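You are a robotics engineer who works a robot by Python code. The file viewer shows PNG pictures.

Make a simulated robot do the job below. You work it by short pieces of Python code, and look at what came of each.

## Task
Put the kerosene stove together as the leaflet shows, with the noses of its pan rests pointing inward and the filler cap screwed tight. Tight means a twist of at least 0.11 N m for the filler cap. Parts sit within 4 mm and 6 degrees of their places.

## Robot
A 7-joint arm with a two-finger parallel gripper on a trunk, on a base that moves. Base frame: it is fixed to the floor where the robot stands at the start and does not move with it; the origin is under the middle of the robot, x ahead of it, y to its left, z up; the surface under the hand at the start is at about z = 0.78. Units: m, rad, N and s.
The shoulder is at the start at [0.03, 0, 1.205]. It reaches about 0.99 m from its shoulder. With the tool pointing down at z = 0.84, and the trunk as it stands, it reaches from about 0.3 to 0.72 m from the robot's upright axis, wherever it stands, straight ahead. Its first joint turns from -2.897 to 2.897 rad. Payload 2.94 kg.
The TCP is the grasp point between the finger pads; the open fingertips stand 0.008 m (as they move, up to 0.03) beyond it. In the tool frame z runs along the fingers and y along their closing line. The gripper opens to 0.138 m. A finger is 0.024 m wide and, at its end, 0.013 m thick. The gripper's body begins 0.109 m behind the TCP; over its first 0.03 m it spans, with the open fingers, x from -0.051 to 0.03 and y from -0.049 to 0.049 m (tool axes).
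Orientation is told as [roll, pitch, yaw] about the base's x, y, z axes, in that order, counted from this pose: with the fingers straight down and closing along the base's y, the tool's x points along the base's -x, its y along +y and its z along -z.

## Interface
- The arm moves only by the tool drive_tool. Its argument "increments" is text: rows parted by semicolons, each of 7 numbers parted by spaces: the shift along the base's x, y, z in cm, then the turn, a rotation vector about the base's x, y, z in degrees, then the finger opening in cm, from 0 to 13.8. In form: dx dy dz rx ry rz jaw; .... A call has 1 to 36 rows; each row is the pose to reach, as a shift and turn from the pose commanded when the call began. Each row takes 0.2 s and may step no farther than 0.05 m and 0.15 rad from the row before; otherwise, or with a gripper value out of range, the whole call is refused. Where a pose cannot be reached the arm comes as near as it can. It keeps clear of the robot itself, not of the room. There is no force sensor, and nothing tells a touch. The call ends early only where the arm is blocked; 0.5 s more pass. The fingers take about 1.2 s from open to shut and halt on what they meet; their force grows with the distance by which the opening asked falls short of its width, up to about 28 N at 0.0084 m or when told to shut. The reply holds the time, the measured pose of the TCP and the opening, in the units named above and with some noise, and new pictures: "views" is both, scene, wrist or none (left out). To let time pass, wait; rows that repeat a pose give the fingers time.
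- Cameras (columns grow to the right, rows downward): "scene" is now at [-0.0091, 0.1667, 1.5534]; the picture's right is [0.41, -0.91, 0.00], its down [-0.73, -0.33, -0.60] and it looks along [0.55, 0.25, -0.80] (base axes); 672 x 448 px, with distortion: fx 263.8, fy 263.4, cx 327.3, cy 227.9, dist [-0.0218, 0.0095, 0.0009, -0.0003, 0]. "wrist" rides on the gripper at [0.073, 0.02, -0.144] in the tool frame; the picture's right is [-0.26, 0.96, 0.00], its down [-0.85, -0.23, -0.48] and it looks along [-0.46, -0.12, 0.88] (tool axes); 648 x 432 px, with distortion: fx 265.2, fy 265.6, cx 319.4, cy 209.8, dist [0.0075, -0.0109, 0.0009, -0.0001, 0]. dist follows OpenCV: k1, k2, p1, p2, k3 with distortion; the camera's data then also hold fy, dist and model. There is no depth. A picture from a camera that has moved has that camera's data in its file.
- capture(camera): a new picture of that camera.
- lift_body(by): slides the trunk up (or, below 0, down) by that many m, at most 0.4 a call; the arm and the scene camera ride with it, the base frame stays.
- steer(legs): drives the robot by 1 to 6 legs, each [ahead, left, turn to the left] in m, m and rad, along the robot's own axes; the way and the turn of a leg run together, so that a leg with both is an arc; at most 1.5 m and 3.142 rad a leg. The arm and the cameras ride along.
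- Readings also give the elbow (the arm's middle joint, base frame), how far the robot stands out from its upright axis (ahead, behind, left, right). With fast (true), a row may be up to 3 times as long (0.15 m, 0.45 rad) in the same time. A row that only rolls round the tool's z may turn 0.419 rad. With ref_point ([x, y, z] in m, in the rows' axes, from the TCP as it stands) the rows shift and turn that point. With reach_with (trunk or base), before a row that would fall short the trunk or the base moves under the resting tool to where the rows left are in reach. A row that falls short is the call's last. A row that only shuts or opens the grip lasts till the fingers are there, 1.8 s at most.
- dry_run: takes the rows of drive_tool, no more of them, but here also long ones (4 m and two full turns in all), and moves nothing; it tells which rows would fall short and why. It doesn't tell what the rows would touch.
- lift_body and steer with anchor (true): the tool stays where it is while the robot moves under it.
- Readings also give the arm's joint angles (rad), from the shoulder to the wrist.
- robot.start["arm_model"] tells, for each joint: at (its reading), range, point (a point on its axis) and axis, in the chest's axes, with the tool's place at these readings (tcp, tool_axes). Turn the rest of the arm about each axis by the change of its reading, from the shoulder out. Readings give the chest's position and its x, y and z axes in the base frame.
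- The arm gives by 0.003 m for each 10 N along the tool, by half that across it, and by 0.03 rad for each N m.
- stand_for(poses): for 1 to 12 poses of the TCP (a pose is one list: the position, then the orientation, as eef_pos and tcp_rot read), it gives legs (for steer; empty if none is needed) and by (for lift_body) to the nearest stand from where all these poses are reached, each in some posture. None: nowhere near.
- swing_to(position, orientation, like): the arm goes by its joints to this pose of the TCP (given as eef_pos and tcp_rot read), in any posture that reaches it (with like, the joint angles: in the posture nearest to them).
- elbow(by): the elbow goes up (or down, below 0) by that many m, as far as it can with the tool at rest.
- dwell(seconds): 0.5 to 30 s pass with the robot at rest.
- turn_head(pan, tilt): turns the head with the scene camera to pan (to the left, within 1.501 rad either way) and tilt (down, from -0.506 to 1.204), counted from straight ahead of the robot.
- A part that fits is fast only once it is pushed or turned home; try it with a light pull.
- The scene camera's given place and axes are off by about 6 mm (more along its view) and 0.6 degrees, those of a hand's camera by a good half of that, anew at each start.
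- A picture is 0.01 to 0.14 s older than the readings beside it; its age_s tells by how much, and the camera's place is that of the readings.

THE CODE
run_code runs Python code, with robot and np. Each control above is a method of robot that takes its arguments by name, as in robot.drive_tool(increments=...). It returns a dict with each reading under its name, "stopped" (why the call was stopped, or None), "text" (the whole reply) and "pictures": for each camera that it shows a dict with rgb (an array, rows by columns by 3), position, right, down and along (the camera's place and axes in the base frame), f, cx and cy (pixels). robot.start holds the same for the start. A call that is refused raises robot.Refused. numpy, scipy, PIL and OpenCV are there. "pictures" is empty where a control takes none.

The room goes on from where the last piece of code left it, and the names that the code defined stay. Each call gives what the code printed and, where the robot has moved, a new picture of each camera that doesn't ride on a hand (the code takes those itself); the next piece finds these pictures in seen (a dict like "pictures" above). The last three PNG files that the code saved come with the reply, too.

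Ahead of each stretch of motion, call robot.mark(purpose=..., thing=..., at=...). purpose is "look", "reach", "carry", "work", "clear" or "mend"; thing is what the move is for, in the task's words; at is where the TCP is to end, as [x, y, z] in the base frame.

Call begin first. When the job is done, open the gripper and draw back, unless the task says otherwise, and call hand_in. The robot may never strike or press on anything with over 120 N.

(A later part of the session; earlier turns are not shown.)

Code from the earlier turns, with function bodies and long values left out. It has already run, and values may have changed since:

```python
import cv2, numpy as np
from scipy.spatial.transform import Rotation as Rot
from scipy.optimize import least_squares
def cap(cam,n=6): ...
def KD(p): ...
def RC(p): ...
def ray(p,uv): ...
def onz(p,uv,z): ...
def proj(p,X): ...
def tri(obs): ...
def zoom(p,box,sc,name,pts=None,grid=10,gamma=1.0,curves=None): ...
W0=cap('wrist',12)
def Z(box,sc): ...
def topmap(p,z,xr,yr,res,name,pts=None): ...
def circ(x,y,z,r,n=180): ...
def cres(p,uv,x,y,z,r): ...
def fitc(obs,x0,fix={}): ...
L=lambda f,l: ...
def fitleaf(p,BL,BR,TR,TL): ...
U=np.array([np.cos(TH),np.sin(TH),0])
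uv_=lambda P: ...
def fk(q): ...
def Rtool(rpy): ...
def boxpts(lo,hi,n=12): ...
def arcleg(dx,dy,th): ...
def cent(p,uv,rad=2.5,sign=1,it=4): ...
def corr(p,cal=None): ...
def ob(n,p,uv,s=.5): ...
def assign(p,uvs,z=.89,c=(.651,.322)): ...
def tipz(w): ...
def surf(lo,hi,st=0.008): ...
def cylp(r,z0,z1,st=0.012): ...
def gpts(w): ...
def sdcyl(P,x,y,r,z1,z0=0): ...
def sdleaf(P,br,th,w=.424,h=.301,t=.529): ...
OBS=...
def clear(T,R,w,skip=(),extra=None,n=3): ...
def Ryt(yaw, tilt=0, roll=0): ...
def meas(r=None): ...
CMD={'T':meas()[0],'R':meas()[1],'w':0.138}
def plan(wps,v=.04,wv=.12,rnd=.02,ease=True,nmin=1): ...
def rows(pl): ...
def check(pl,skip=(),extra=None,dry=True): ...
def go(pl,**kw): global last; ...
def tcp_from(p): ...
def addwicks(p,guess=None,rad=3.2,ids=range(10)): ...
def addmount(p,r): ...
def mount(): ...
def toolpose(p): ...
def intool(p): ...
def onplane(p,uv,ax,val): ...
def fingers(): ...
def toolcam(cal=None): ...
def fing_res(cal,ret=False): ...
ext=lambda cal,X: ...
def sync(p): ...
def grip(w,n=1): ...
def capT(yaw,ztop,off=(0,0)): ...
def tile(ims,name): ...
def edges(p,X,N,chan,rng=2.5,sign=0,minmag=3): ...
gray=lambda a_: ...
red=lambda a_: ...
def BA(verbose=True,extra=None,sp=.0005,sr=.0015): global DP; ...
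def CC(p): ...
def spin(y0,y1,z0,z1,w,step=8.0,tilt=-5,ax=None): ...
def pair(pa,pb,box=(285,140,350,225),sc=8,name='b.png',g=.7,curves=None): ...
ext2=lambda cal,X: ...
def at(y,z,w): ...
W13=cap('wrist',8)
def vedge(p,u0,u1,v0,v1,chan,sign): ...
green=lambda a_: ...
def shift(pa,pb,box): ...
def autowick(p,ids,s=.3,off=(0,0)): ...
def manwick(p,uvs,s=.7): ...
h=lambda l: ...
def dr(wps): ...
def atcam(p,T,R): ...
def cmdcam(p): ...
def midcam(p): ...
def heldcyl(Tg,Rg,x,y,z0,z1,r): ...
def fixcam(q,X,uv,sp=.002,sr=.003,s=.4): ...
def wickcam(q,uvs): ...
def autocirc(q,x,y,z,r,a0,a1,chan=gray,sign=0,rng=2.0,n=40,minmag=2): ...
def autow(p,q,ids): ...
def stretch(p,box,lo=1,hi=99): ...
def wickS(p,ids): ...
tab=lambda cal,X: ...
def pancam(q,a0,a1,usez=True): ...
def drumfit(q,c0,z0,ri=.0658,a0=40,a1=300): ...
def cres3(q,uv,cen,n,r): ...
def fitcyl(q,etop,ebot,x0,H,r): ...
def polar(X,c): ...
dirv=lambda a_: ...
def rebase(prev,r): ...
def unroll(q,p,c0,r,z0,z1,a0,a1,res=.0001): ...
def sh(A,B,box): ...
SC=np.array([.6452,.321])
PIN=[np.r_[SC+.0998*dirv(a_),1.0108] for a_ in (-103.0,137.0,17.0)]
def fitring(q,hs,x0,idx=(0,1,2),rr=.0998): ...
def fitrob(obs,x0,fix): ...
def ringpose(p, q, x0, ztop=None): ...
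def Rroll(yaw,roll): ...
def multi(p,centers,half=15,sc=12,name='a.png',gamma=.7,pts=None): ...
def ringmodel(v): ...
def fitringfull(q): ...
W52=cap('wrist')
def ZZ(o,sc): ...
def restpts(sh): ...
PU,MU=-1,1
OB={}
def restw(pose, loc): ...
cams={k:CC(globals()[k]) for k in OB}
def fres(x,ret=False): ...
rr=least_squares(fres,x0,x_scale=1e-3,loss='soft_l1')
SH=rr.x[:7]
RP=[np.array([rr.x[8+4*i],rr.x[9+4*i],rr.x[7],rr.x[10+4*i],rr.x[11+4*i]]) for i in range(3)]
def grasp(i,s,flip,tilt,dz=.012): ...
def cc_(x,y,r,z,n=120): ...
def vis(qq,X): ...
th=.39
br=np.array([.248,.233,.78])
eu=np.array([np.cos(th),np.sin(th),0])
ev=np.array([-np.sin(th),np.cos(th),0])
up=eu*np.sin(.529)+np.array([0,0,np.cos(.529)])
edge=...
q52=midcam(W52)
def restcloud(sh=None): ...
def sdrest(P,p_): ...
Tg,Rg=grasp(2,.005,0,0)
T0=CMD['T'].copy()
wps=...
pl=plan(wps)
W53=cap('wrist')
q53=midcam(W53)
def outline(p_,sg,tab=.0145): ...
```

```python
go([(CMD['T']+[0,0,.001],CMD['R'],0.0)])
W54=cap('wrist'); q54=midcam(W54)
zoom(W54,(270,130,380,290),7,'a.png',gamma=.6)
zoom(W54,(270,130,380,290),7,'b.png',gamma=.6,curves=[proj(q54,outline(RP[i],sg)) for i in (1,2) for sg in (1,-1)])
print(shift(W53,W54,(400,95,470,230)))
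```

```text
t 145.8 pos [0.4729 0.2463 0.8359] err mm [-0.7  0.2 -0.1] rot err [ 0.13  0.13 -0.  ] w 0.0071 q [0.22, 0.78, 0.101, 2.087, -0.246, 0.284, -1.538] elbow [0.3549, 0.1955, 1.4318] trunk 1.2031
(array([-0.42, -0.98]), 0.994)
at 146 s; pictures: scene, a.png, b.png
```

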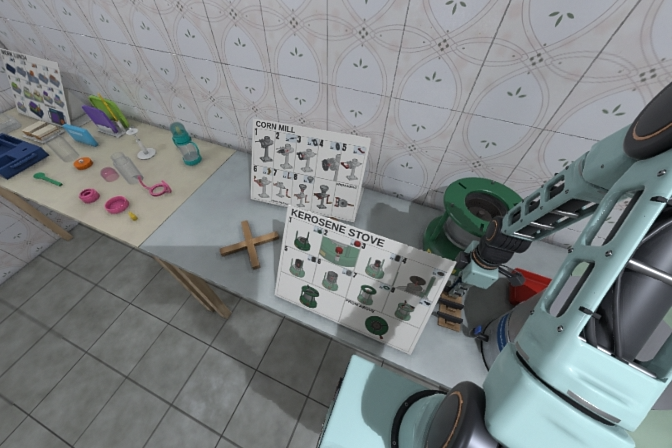

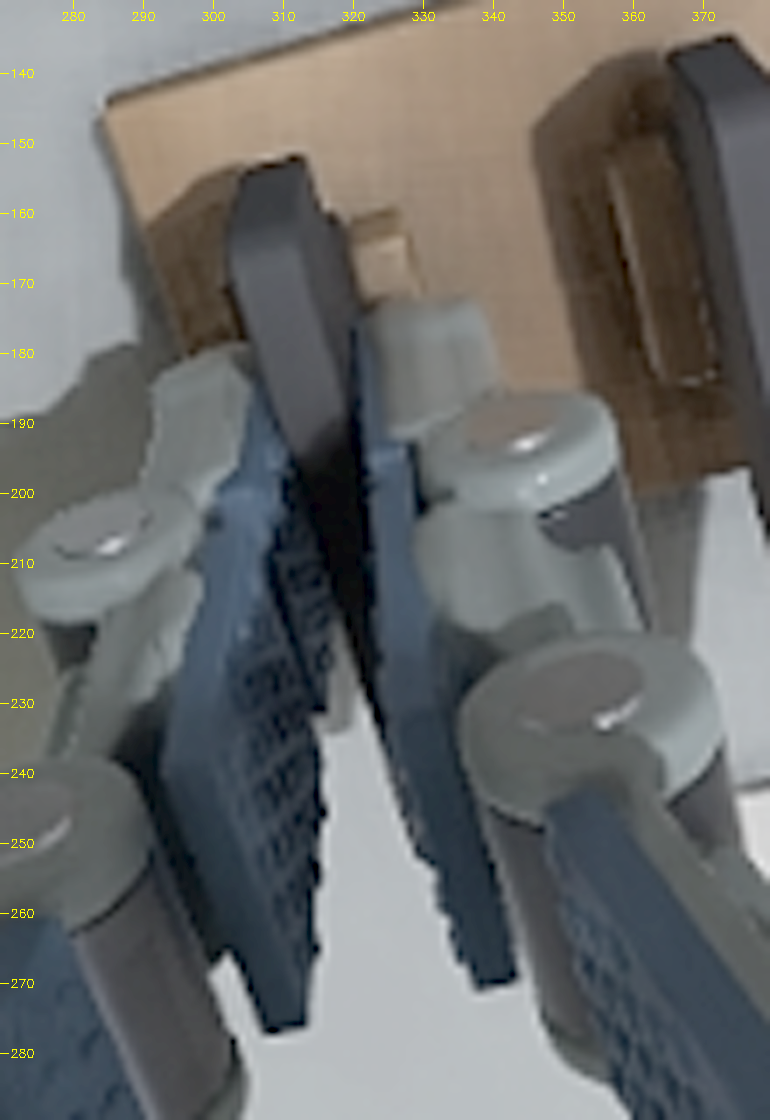

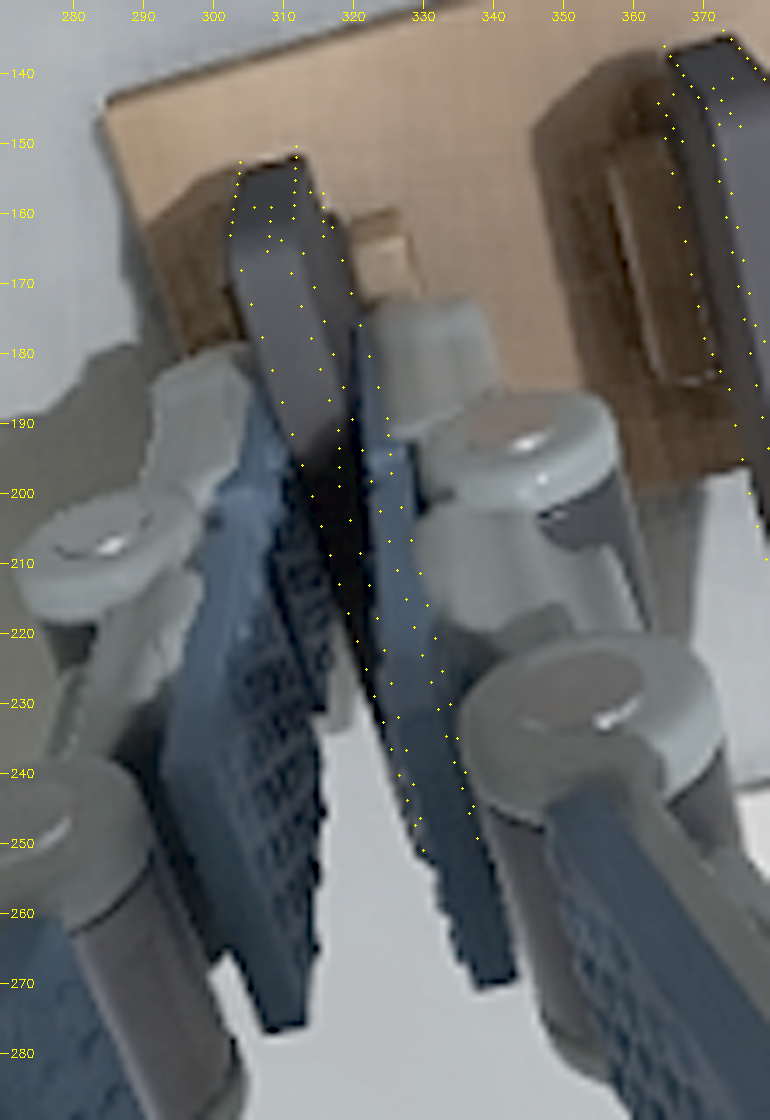

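```python
zoom(W54,(420,110,470,235),9,'a.png',gamma=.6,grid=10)
zoom(W54,(295,145,335,185),24,'b.png',gamma=.55,grid=5)
zoom(W53,(295,145,345,260),10,'c.png',gamma=.55,grid=5)
```

```text
at 146 s; pictures: a.png, b.png, c.png
```

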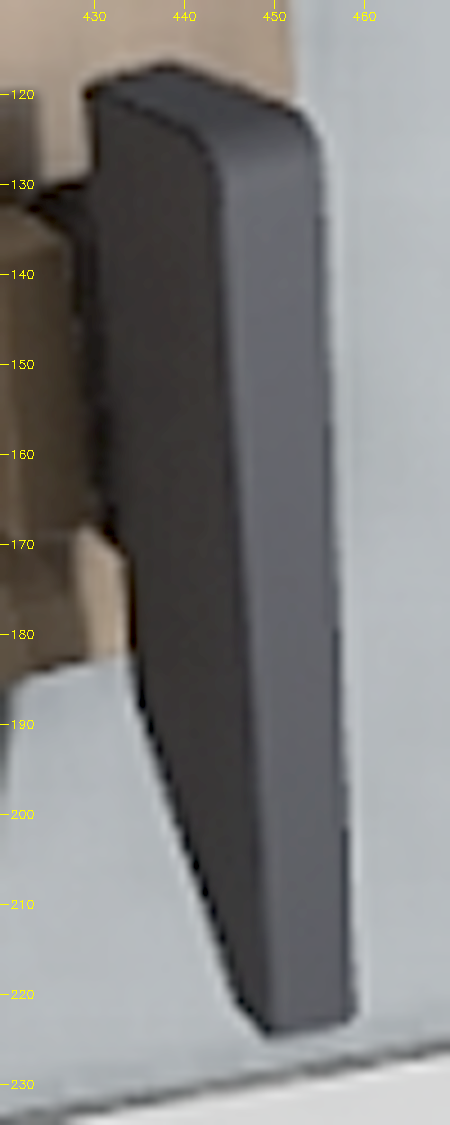

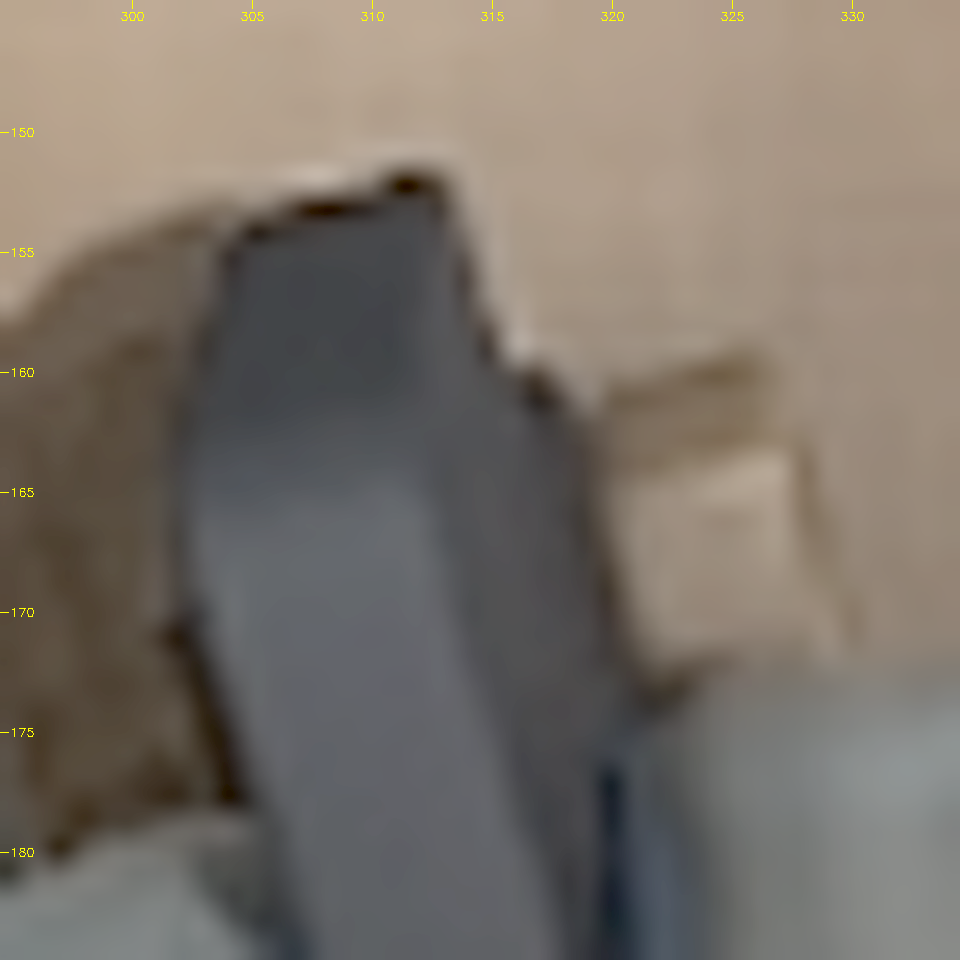

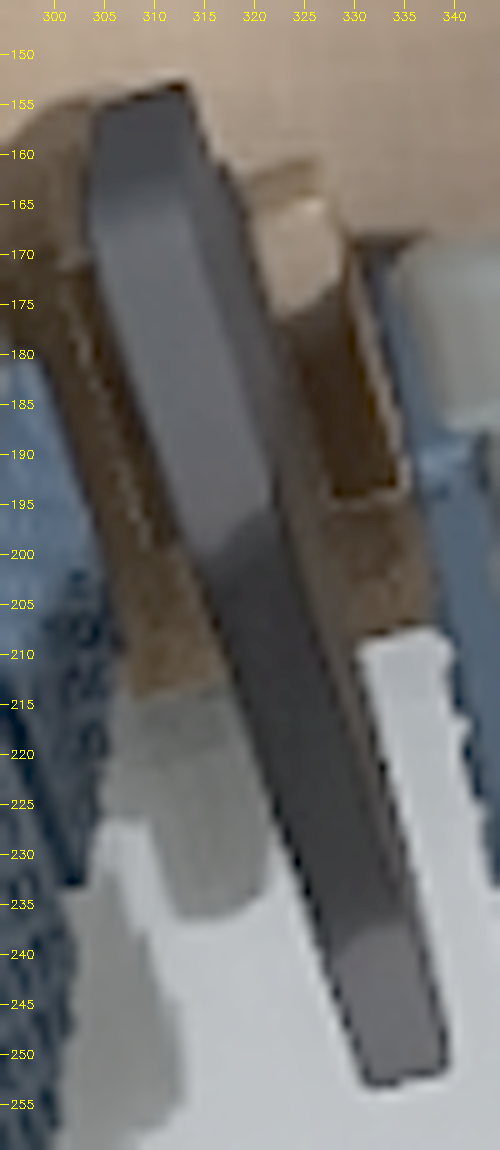

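```python
za=ZZ((420,110),9); zb=ZZ((295,145),24); zc=ZZ((295,145),10)
r0=[(0,'hb',PU,za(83,90)),(0,'hb',MU,za(172,62)),(0,'nt',PU,za(268,1039)),(0,'nt',MU,za(357,1025)),(0,'nb',PU,za(235,1000)),(0,'te',PU,za(133,700)),(0,'tf',PU,za(122,555))]
OB['W54']=r0+[(2,'hb',PU,zb(222,232)),(2,'hb',MU,zb(448,168))]
OB['W53']=[(i,n,sg,(u+.42,v+.98)) for i,n,sg,(u,v) in r0]+[(2,'hb',PU,zc(92,103)),(2,'hb',MU,zc(187,77)),(2,'nt',PU,zc(363,1090)),(2,'nt',MU,zc(452,1076))]
cams['W53']=q53; cams['W54']=q54; keys=list(OB)
def fres(x,ret=False):
    sh=x[:7]; zt=x[7]; Pp=restpts(sh); out=[]; pri=[]
    for sg in (1,-1): Pp[('ht',sg)]=Pp[('ht',sg)]+[x[-2],0,x[-1]]
    for j,k in enumerate(keys):
        d=x[20+6*j:26+6*j]; qq=corr(cams[k],{'w':d,'s':d}); pri.append(np.r_[d[:3]/.0015,d[3:]/.004])
        X=np.array([restw([x[8+4*i],x[9+4*i],zt,x[10+4*i],x[11+4*i]],Pp[(n,sg)])[0] for i,n,sg,_ in OB[k]])
        e=proj(qq,X)-np.array([o[3] for o in OB[k]]); out.append(e.ravel()/.4)
        if ret: print(k,np.abs(e).max().round(2),(d*1000).round(1)); FC[k]=qq
    return np.concatenate(out+pri+[x[[11,15,19]]/.05])
FC={}
x0=np.r_[rr.x,np.zeros(14)]
r2=least_squares(fres,x0,x_scale=1e-3,loss='soft_l1'); fres(r2.x,True)
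SH=r2.x[:7]; print('shape',SH.round(4),'ztop',r2.x[7].round(4),r2.x[-2:].round(4))
RP=[np.array([r2.x[8+4*i],r2.x[9+4*i],r2.x[7],r2.x[10+4*i],r2.x[11+4*i]]) for i in range(3)]
for p_ in RP: print(p_[:3].round(4),np.degrees(p_[3:]).round(1),uv_(p_))
```

```text
W9 1.19 [ 0.   0.4 -0.1 -1.3 -0.6  4.3]
W13 1.0 [ 0.3  0.  -0.5 -0.  -1.8  6. ]
W22 0.85 [ 0.9  0.1  0.6  0.2  0.4 -3.2]
W7 0.94 [-0.5  0.1  1.9 -1.5 -1.8  6.5]
W0 0.36 [ 0.   0.2 -0.3 -0.   0.8 -2.3]
W54 0.73 [-0.5 -0.5 -0.1 -0.3  0.5 -3.8]
W53 0.67 [-0.2 -0.  -0.7 -0.5 -1.5 -4.6]
shape [-0.0231  0.0452  0.0259  0.0134  0.0057  0.0225  0.006 ] ztop 0.8235 [ 0.0004 -0.0005]
[0.4003 0.2058 0.8235] [115.8  -0. ] (0.449, 0.036)
[0.4378 0.2238 0.8235] [ 1.155e+02 -1.000e-01] (0.49, 0.038)
[0.4755 0.2418 0.8235] [ 1.155e+02 -1.000e-01] (0.532, 0.04)
at 146 s; pictures: none, as the robot has not moved
```

```python
def Rrest(p_): return Rot.from_euler('z',p_[3]).as_matrix()@Rot.from_euler('x',p_[4] if len(p_)>4 else 0).as_matrix()
def incam(qq,p_): Rc=RC(qq); return Rc@(p_[:3]-qq['position']), Rc@Rrest(p_)
tc=toolcam(); 
def intool(hc): Rc=RC(tc); return tc['position']+Rc.T@hc[0], Rc.T@hc[1]
HC=incam(FC['W54'],RP[2]); HT=intool(HC); print(HT[0].round(4)); print(HT[1].round(4))
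RS=.0892; ZR=1.001
def slotpose(az,h=0,c=None,z=None):
    c=SC if c is None else c; return np.r_[np.array(c[:2])+RS*dirv(az),(ZR if z is None else z)+SH[5]+h,np.radians(az+180),0]
def toolfor(p_,HT):
    R=Rrest(p_)@HT[1].T; return p_[:3]-R@HT[0],R
Th,Rh=toolfor(slotpose(-43,.0145+.010),HT); print(Th,Rot.from_matrix(Rh@Ryt(137).T).as_rotvec(degrees=True))
held=HT[0]+restcloud()@HT[1].T
T0=CMD['T'].copy()
wps=[(T0+[0,0,.03],None,None,.018),(np.r_[T0[:2]+.004*U[:2],1.03],None,None),(np.r_[T0[:2]+.045*U[:2],1.092],Ryt(119),None),(np.r_[Th[:2]-.02*U[:2],1.09],Rh,None),(Th+[0,0,.012],Rh,None,.025),(Th,Rh,None,.012)]
pl=plan(wps); check(pl,skip=('table','rest2'),extra=held)
for T,R,w in pl: print(T.round(3),clear(T,R,.007,skip=('table','rest2'),extra=held,n=1))
```

```text
[0.0038 0.0005 0.0122]
[[-1.      0.0056 -0.0021]
 [ 0.0056  1.      0.0049]
 [ 0.0022  0.0049 -1.    ]]
[0.70805301 0.26319041 1.06014678] [-0.12072999  0.28016788 -0.31949107]
rows 16 clear [((0.0085, 15), ('held', 'ring')), ((0.0189, 0), ('cam', 'filter')), ((0.0201, 15), ('held', 'drumP')), ((0.0218, 0), ('fing', 'rest1')), ((0.0236, 2), ('body', 'ring'))]
every row is in reach
[0.474 0.246 0.843] [(0.0189, 'cam', 'filter')]
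[0.474 0.246 0.86 ] [(0.0189, 'cam', 'filter')]
[0.474 0.246 0.889] [(0.0196, 'cam', 'filter')]
[0.475 0.247 0.926] [(0.027, 'body', 'leaf')]
[0.476 0.247 0.966] [(0.0412, 'fing', 'ring')]
[0.477 0.248 1.004] [(0.0396, 'fing', 'ring')]
[0.485 0.251 1.04 ] [(0.0427, 'tip', 'ring')]
[0.504 0.258 1.071] [(0.0407, 'held', 'ring')]
[0.531 0.262 1.089] [(0.0386, 'held', 'ring')]
[0.568 0.261 1.091] [(0.0397, 'held', 'ring')]
[0.606 0.259 1.091] [(0.0352, 'held', 'legs')]
[0.646 0.258 1.09 ] [(0.0388, 'held', 'ring')]
[0.68  0.257 1.088] [(0.0359, 'held', 'ring')]
[0.701 0.261 1.077] [(0.025, 'held', 'ring')]
[0.708 0.263 1.065] [(0.0134, 'held', 'ring')]
[0.708 0.263 1.06 ] [(0.0085, 'held', 'ring')]
at 146 s; pictures: scene
```

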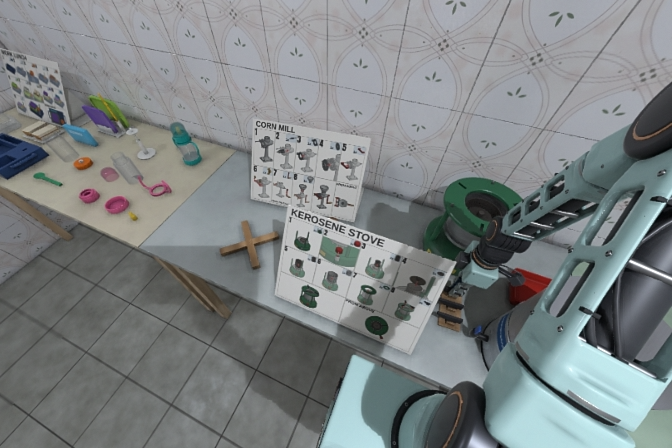

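```python
robot.mark(purpose='carry',thing='pan rest',at=(Th-[0,0,.0245]).tolist())
go(pl); OBS.pop('rest2')
W55=cap('wrist'); q55=midcam(W55)
print(shift(W54,W55,(305,156,316,185)))
def slotc(az,c=None,z=None,dyaw=0):
    c=SC if c is None else c; return np.array([np.r_[np.array(c[:2])+r_*dirv(az+dyaw)+s*.00395*dirv(az+dyaw+90),ZR if z is None else z] for r_,s in ((.0748,-1),(.0748,1),(.1036,1),(.1036,-1))])
def poly(P,n=8): return np.concatenate([np.linspace(a,b,n) for a,b in zip(P,np.roll(P,-1,0))])
zoom(W55,(0,0,648,432),2,'a.png',grid=50,curves=[proj(q55,poly(slotc(a))) for a in (-43,77,197)]+[proj(q55,circ(*SC,ZR,r_)) for r_ in (.115,.059)]+[proj(q55,np.array(PIN))])
zoom(W55,(285,130,345,210),14,'b.png',gamma=.6,grid=5)
```

```text
t 149.4 pos [0.7097 0.2617 1.0584] err mm [ 1.6 -1.5 -1.7] rot err [ 0.03  0.04 -0.09] w 0.0065 q [0.332, 0.885, 0.271, 1.026, -0.22, 1.26, -2.086] elbow [0.3794, 0.1662, 1.405] trunk 1.2043
(array([ 0.14, -0.88]), 0.797)
at 149 s; pictures: scene, a.png, b.png
```

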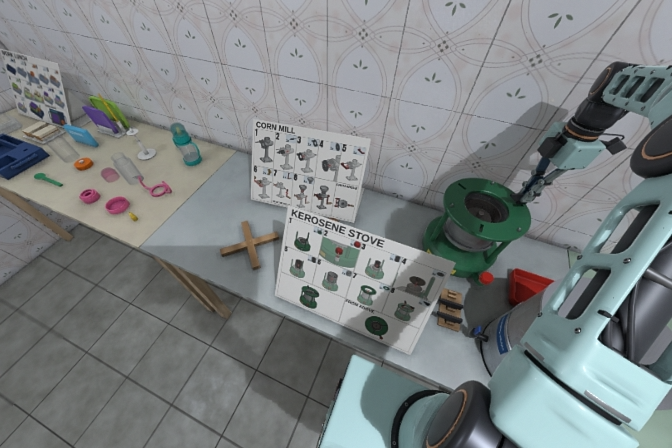

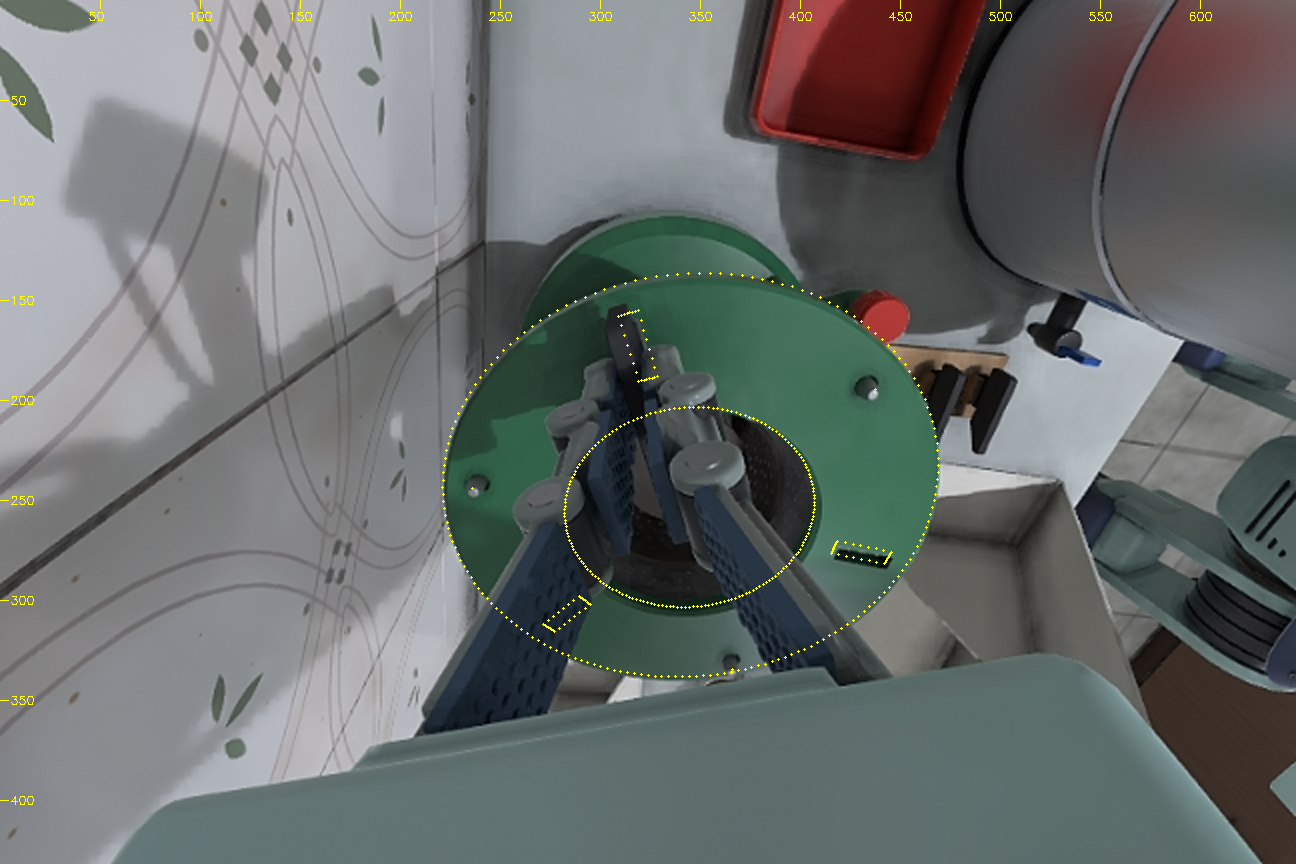

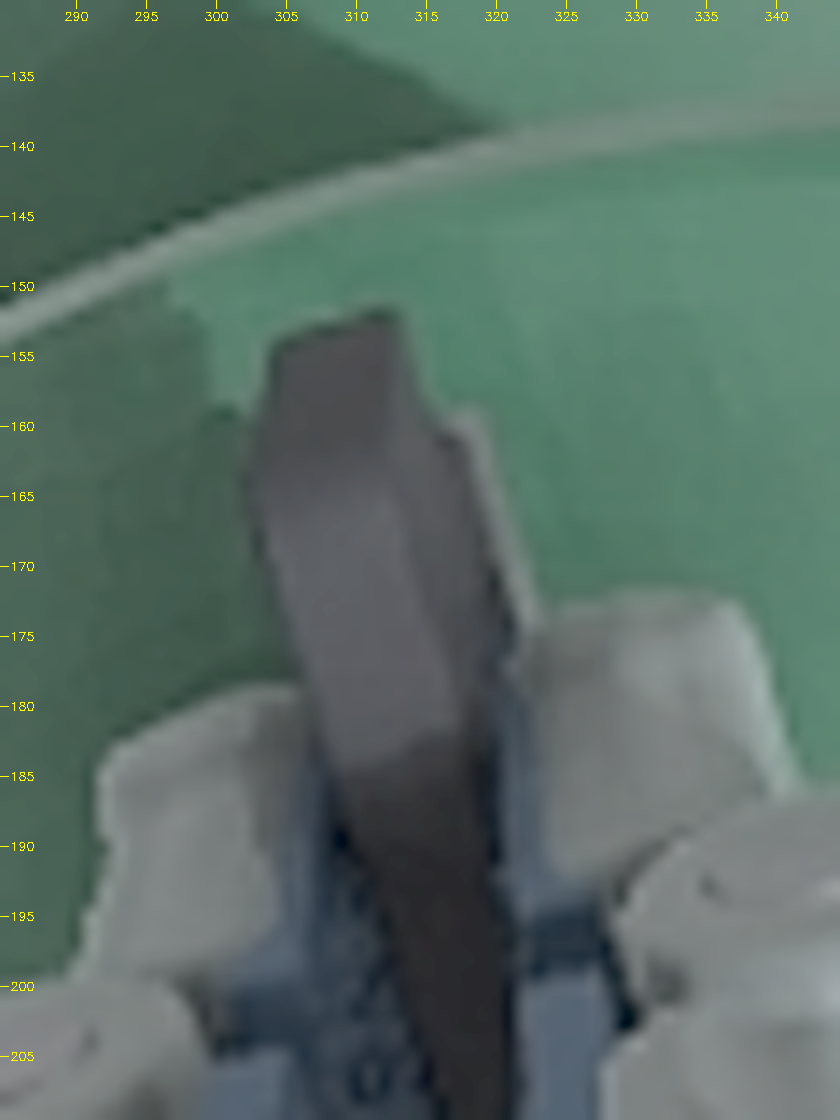

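```python
multi(W55,[(433,193),(238,243),(365,331),(431,278)],half=18,sc=10,name='a.png',gamma=.7)
zoom(W55,(305,150,330,180),32,'b.png',gamma=.6,grid=2)
zoom(W55,(210,125,480,345),5,'c.png',gamma=.7,grid=20)
```

```text
at 149 s; pictures: a.png, b.png, c.png
```

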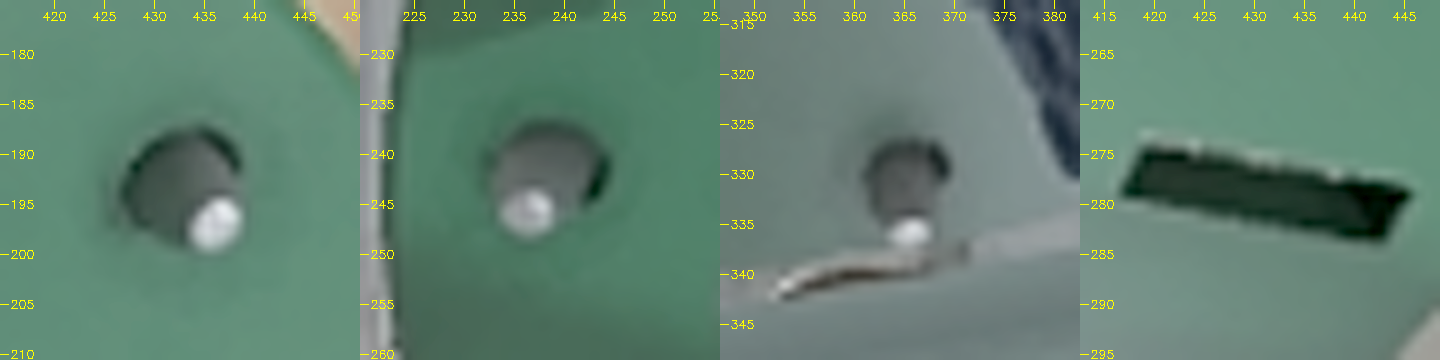

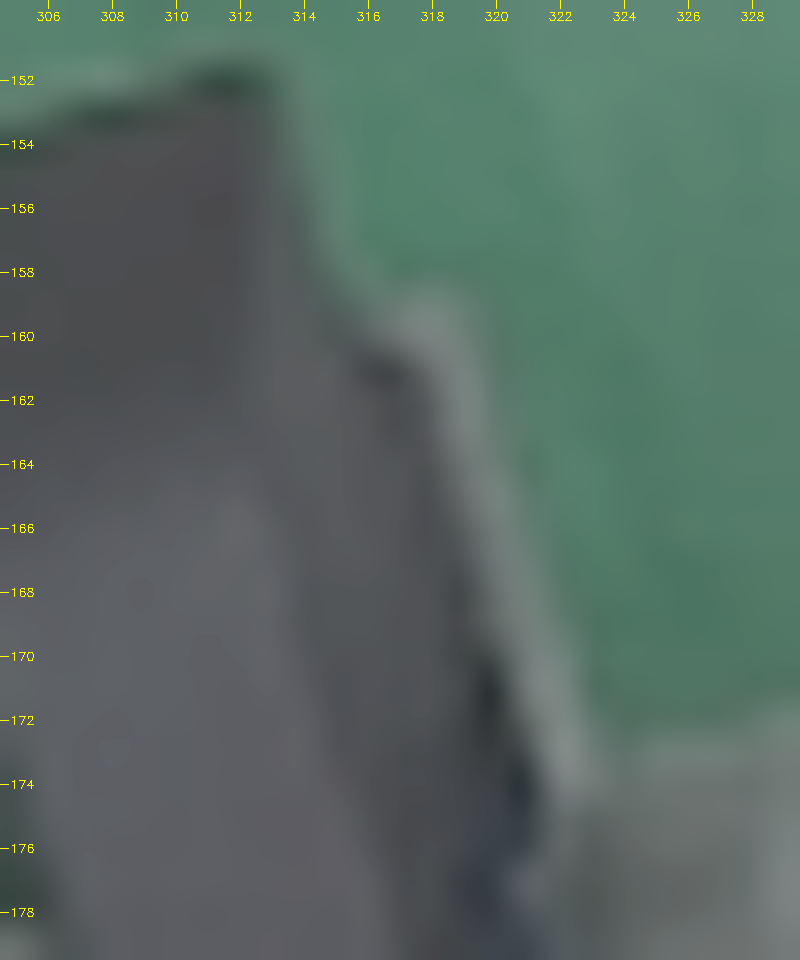

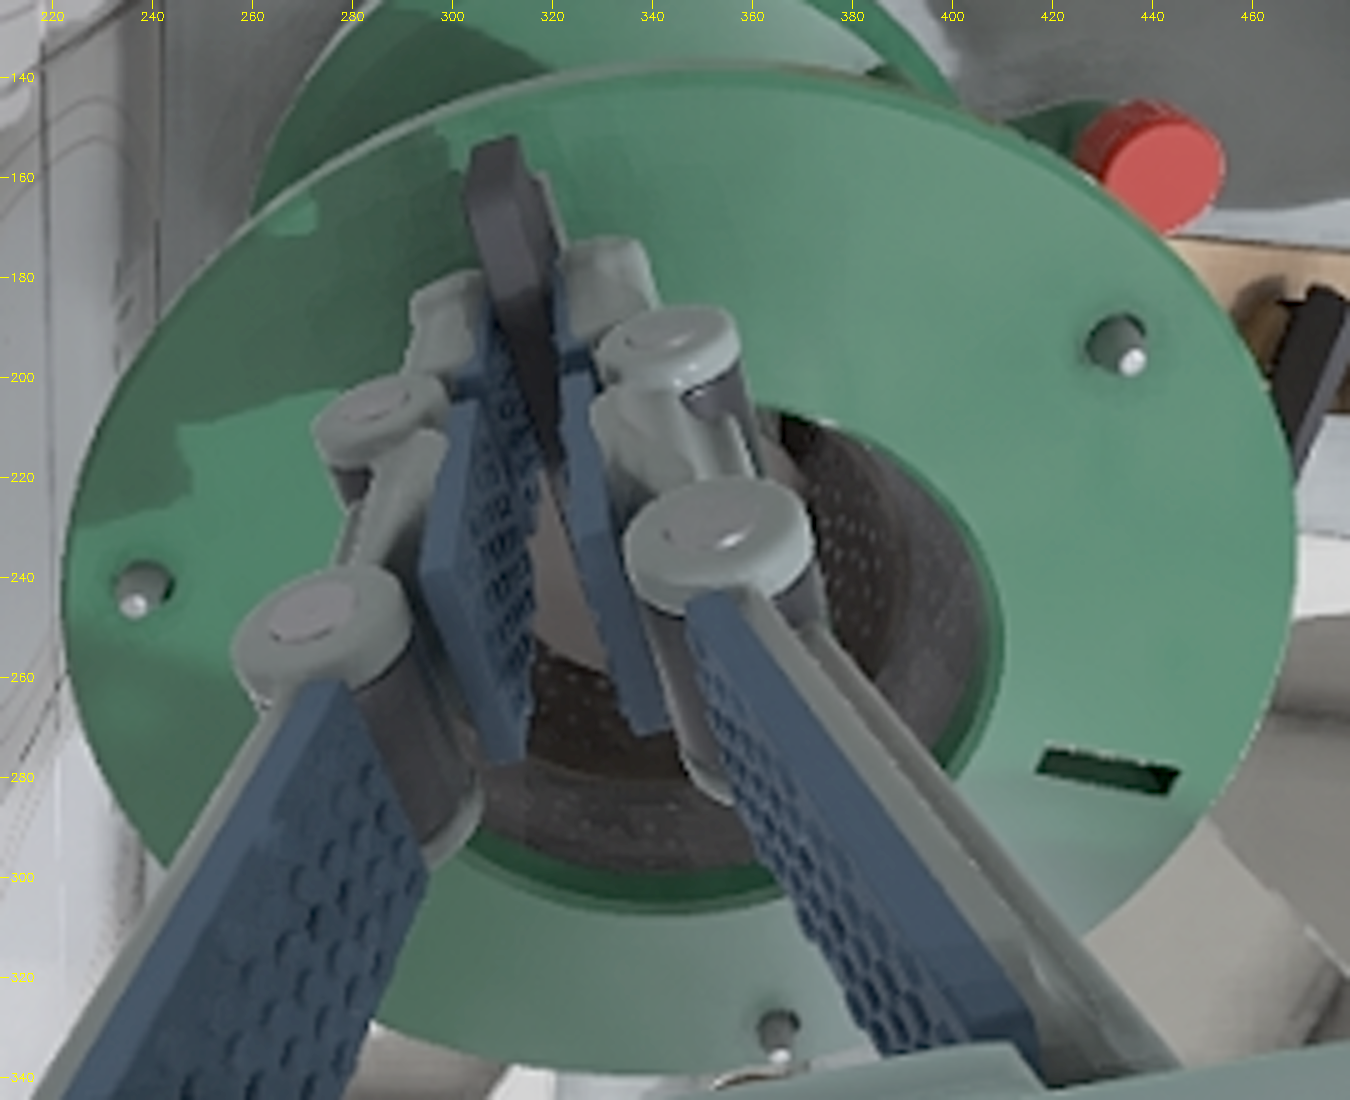

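```python
def ringT(v): return v[:3],Rot.from_rotvec([v[3],v[4],0]).as_matrix()@Rot.from_euler('z',v[5]).as_matrix()
def hole_(a): return np.r_[.0998*dirv(a),0]
def sc_(a,r_,s): return np.r_[r_*dirv(a)+s*.00395*dirv(a+90),0]
RI,RO=.0748,.1036
def fitring2(qq,pts,lines=(),st=.008):
    # pts: (local, uv, sigma); lines: (localA, localB, uv, sigma)
    def res(v):
        t,R=ringT(v); out=[]
        for l,uv,s in pts: out+=list((proj(qq,t+R@l)-np.array(uv)).ravel()/s)
        for a,b,uv,s in lines:
            A,B=proj(qq,np.array([t+R@a,t+R@b])); n=np.array([-(B-A)[1],(B-A)[0]]); n/=np.linalg.norm(n); out.append((np.array(uv)-A)@n/s)
        return np.r_[out,v[3:5]/st]
    r_=least_squares(res,[*SC,ZR,0,0,0],x_scale=1e-3); print('ring',r_.x.round(4),'res',r_.fun[:-2].round(1)); return r_.x
def restin(qq,hc): Rc=RC(qq); return qq['position']+Rc.T@hc[0],Rc.T@hc[1]
def offset(qq,hc,v,az,tab=.0145):
    t,R=ringT(v); Rs=R@Rot.from_euler('z',az+180,degrees=True).as_matrix(); o=t+R@np.r_[RS*dirv(az),0]
    P,Rr=restin(qq,hc); b=P+Rr@[0,0,-SH[5]-tab]; e=Rs.T@(b-o); rot=Rot.from_matrix(Rs.T@Rr).as_rotvec(degrees=True)
    print('tab bottom in slot frame (in, left, up) mm',(e*1000).round(2),'rot',rot.round(2)); return e,rot,Rs
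def near(qq,az,uvs,s=.4):
    Ls=[sc_(az,r_,k) for r_ in (RI,RO) for k in (-1,1)]; pr=proj(qq,np.array([np.r_[SC,ZR]+l for l in Ls])); d=np.mean(uvs,0)-pr.mean(0) if len(uvs)==4 else 0
    return [(Ls[int(np.argmin(np.linalg.norm(pr+d-np.array(u),axis=1)))],u,s) for u in uvs]
pts=[(hole_(-103),(432.7,192.8),.4),(hole_(17),(238.6,241.6),.4),(hole_(137),(365.3,329.7),.5)]+near(q55,197,[(418.6,273.6),(416.5,279.1),(445.9,278.3),(443.2,283.9)])
v55a=fitring2(q55,pts); offset(q55,HC,v55a,-43)
n_=near(q55,-43,[(319.0,158.4)],.4); print(n_); k=np.sign(n_[0][0][:2]@dirv(-43+90))
v55=fitring2(q55,pts+n_,[(sc_(-43,RI,k),sc_(-43,RO,k),(323.0,172),.3)]); e,rot,Rs=offset(q55,HC,v55,-43)
P,Rr=restin(q55,HC); tabp=P+np.array([[a,b,-SH[5]-c] for a in (-SH[3],) for b in (.003,-.003) for c in (.01,.012,.0145,.017)])@Rr.T; print(proj(q55,tabp).round(1))
print(proj(q55,P+np.array([[SH[0],b,-SH[5]] for b in (.003,-.003)])@Rr.T).round(1))
```

```text
ring [ 6.4360e-01  3.2290e-01  1.0031e+00 -1.0000e-03  5.0000e-04  7.0000e-03] res [-0.  -0.3  0.   0.3  0.2 -0.1  1.7 -1.1 -1.3  0.1  0.8  0.3 -1.5  0.9]
tab bottom in slot frame (in, left, up) mm [-3.79  0.47  7.08] rot [-0.06 -0.05 -0.5 ]
[(array([ 0.07307435, -0.07354388,  0.        ]), (319.0, 158.4), 0.4)]
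ring [ 0.6435  0.3227  1.0032  0.0038 -0.0014  0.0034] res [ 0.7 -0.5  0.3 -0.2 -0.   0.2  1.8 -1.2 -1.2  0.   0.6  0.2 -1.7  0.8
 -0.1  0.5  0.4]
tab bottom in slot frame (in, left, up) mm [-3.69 -0.11  7.18] rot [ 0.22  0.06 -0.29]
[[316.8 160.4]
 [316.8 159.6]
 [316.8 158.5]
 [316.8 157.5]
 [308.9 162.6]
 [309.  161.7]
 [309.  160.6]
 [309.1 159.6]]
[[312.9 151.5]
 [304.4 153.9]]
at 149 s; pictures: none, as the robot has not moved
```

```python
def correct(e,rot,Rs,h,rotk=(0,0,1)):
    d=Rs@(np.array([0,0,h])-e); dR=Rot.from_rotvec(Rs@(-np.radians(rot)*np.array(rotk))).as_matrix()
    piv=CMD['T']+CMD['R']@(HT[0]+HT[1]@[0,0,-SH[5]-.0145])
    return piv+d+dR@(CMD['T']-piv),dR@CMD['R']
T1,R1=correct(e,rot,Rs,.002); print((T1-CMD['T'])*1000)
go([(T1,R1,0.0)])
W56=cap('wrist'); q56=midcam(W56)
multi(W56,[(436,190),(237,241),(368,334),(435,278)],half=18,sc=10,name='a.png',gamma=.7)
zoom(W56,(305,150,330,180),32,'b.png',gamma=.6,grid=2)
```

```text
[-2.78637056  2.43251863 -5.17547597]
t 150.0 pos [0.7066 0.2635 1.053 ] err mm [ 1.3 -2.1 -2. ] rot err [ 0.07 -0.08 -0.5 ] w 0.0065 q [0.33, 0.88, 0.271, 1.049, -0.22, 1.243, -2.077] elbow [0.379, 0.1695, 1.4065] trunk 1.2043
at 150 s; pictures: scene, a.png, b.png
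```

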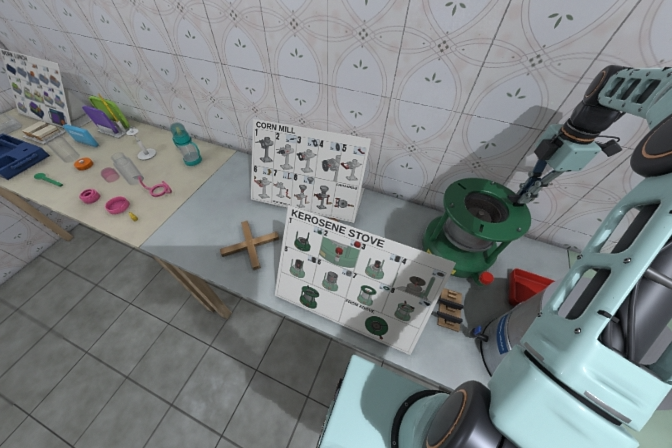

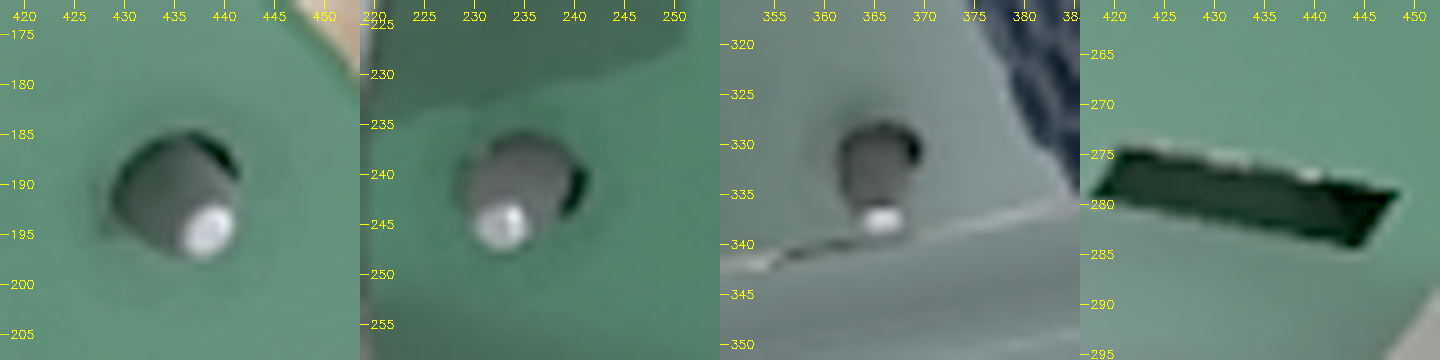

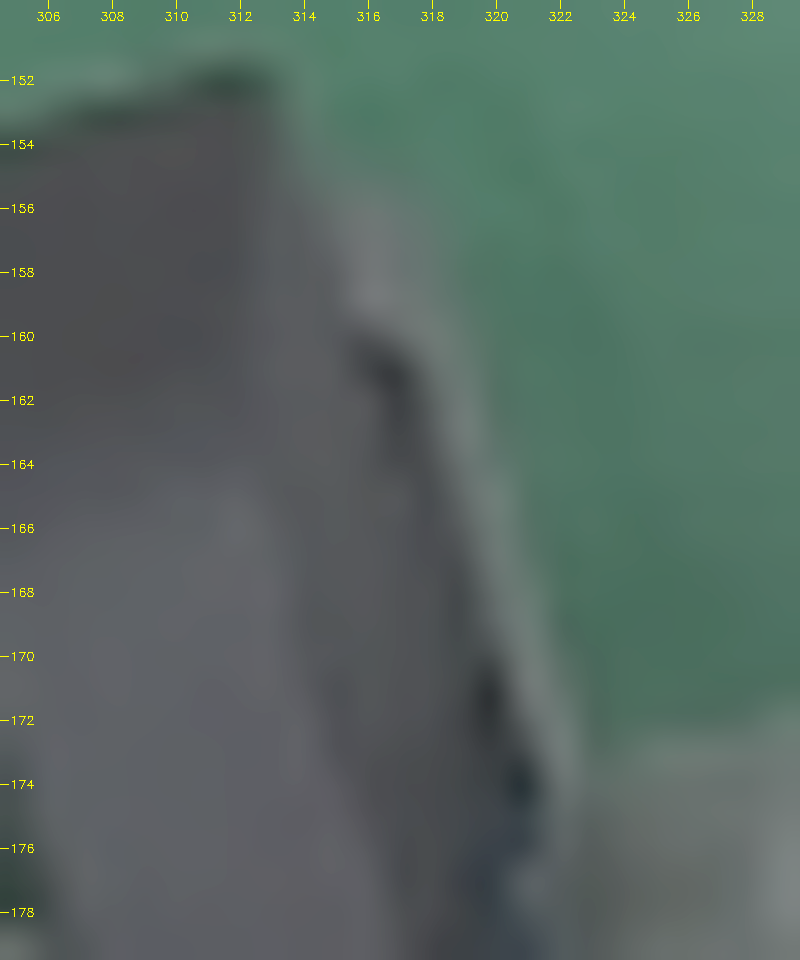

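```python
pts=[(hole_(-103),(435.1,190.6),.4),(hole_(17),(235.2,241.0),.4),(hole_(137),(365.5,331.0),.5)]+near(q56,197,[(420.2,273.8),(417.6,279.5),(448.8,278.6),(445.1,284.7)])
v56a=fitring2(q56,pts); offset(q56,HC,v56a,-43)
v56=fitring2(q56,pts+[(sc_(-43,RO,k),(317.7,155.0),.5)],[(sc_(-43,RI,k),sc_(-43,RO,k),(322.7,172),.3),(sc_(-43,RI,k),sc_(-43,RO,k),(320.6,165),.3)]); e,rot,Rs=offset(q56,HC,v56,-43)
```

```text
ring [ 6.4390e-01  3.2190e-01  1.0034e+00 -3.3000e-03  4.0000e-04  9.1000e-03] res [-0.2 -0.2 -0.1  0.1  0.1  0.   1.8 -0.9 -0.3  0.1 -0.6  0.6 -0.7  0.3]
tab bottom in slot frame (in, left, up) mm [0.69 0.39 1.78] rot [-0.19 -0.12 -0.55]
ring [ 0.6437  0.3217  1.0034  0.0024 -0.0022  0.0048] res [ 0.7 -0.3  0.4 -0.3 -0.1  0.4  1.9 -1.  -0.2  0.1 -0.9  0.5 -1.   0.2
 -0.1  0.3  0.4  0.2]
tab bottom in slot frame (in, left, up) mm [ 0.7  -0.27  1.91] rot [ 0.15 -0.01 -0.3 ]
at 150 s; pictures: none, as the robot has not moved
```

```python
T1,R1=correct(e,rot,Rs,-.006,rotk=(0,0,0)); print((T1-CMD['T'])*1000)
Tm=np.r_[T1[:2],CMD['T'][2]-.002]
r=go([(Tm,R1,0.0),(T1,R1,0.0)]); print(r['chest axes'])
W57=cap('wrist'); q57=midcam(W57)
multi(W57,[(440,190),(231,243),(367,336),(437,282)],half=18,sc=10,name='a.png',gamma=.7)
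zoom(W57,(305,150,330,180),32,'b.png',gamma=.6,grid=2)
```

```text
[ 0.34403825 -0.65595329 -7.91395505]
t 150.8 pos [0.7061 0.2639 1.0457] err mm [ 0.5 -1.1 -1.4] rot err [-0.   -0.16 -0.5 ] w 0.0065 q [0.33, 0.888, 0.269, 1.058, -0.223, 1.225, -2.075] elbow [0.3826, 0.1703, 1.4068] trunk 1.2043
[[0.926, 0.3775, -0.0001], [-0.3775, 0.926, 0.0001], [0.0001, 0.0, 1.0]]
at 151 s; pictures: scene, a.png, b.png
```

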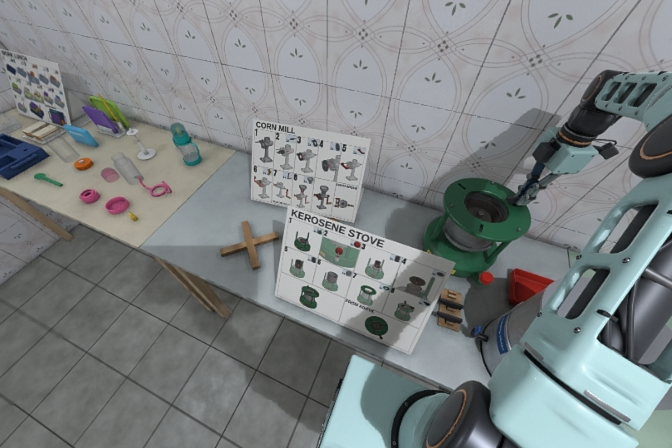

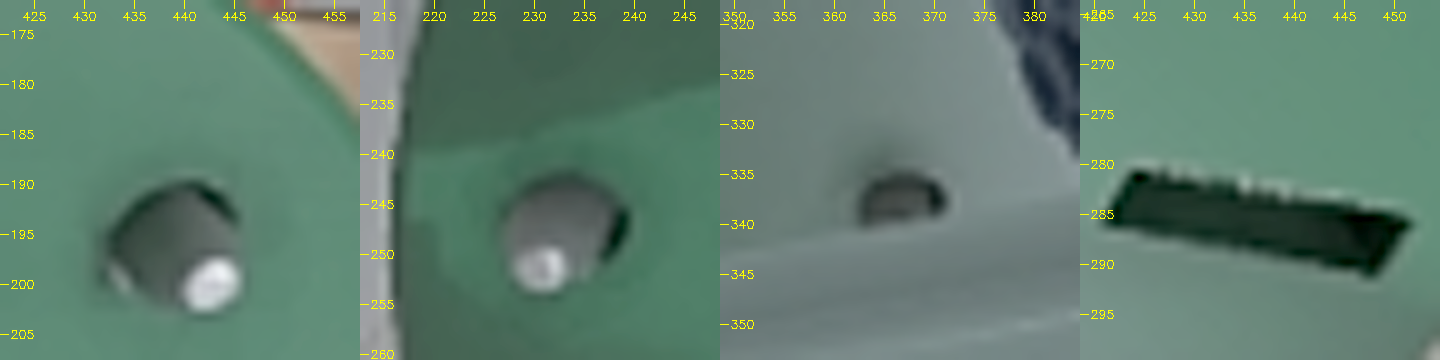

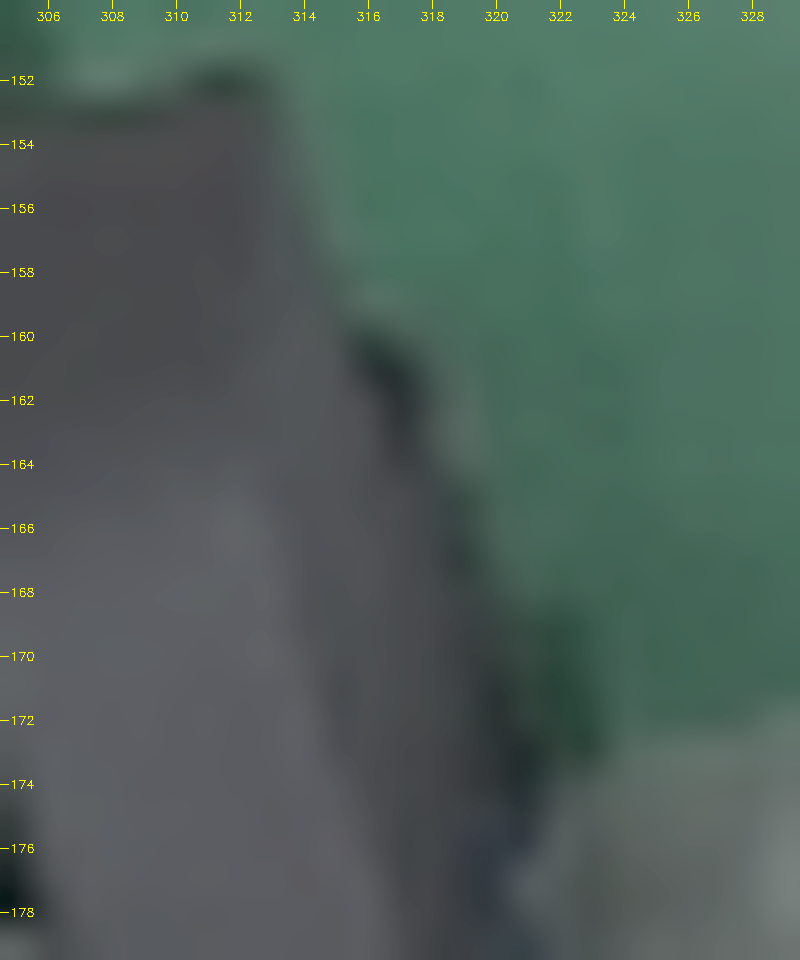

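```python
pts=[(hole_(-103),(438.8,195.5),.4),(hole_(17),(233.0,247.3),.4),(hole_(137),(366.8,338.0),.6)]+near(q57,197,[(423.6,280.4),(420.8,286.2),(452.2,285.3),(448.4,291.6)])
v57=fitring2(q57,pts); e,rot,Rs=offset(q57,HC,v57,-43)
dz=-(.0145+e[2])-.0015; print(dz)
T1=CMD['T']+[0,0,dz]
r=go([(CMD['T']+[0,0,dz*.6],CMD['R'],0.0),(T1,CMD['R'],0.0)]); print(r['chest axes'])
W58=cap('wrist'); q58=midcam(W58)
multi(W58,[(443,200),(230,255),(367,340),(441,294)],half=18,sc=10,name='a.png',gamma=.7)
zoom(W58,(285,130,345,210),12,'b.png',gamma=.6,grid=5)
```

```text
ring [ 6.432e-01  3.223e-01  1.003e+00 -1.700e-03  1.000e-03  9.900e-03] res [ 0.1  0.2 -0.   0.   0.3  0.5  0.7 -0.9 -1.1  0.1  0.1  0.4 -0.1 -0.2]
tab bottom in slot frame (in, left, up) mm [-0.21  0.55 -5.9 ] rot [-0.13  0.04 -0.59]
-0.010099864734513983
t 151.4 pos [0.7068 0.2634 1.039 ] err mm [ 1.2 -1.6  2. ] rot err [ 0.07  0.08 -0.38] w 0.0065 q [0.33, 0.899, 0.269, 1.063, -0.223, 1.213, -2.077] elbow [0.3834, 0.1683, 1.4013] trunk 1.205
[[0.926, 0.3776, 0.0003], [-0.3776, 0.926, 0.0], [-0.0003, -0.0001, 1.0]]
at 151 s; pictures: scene, a.png, b.png
```

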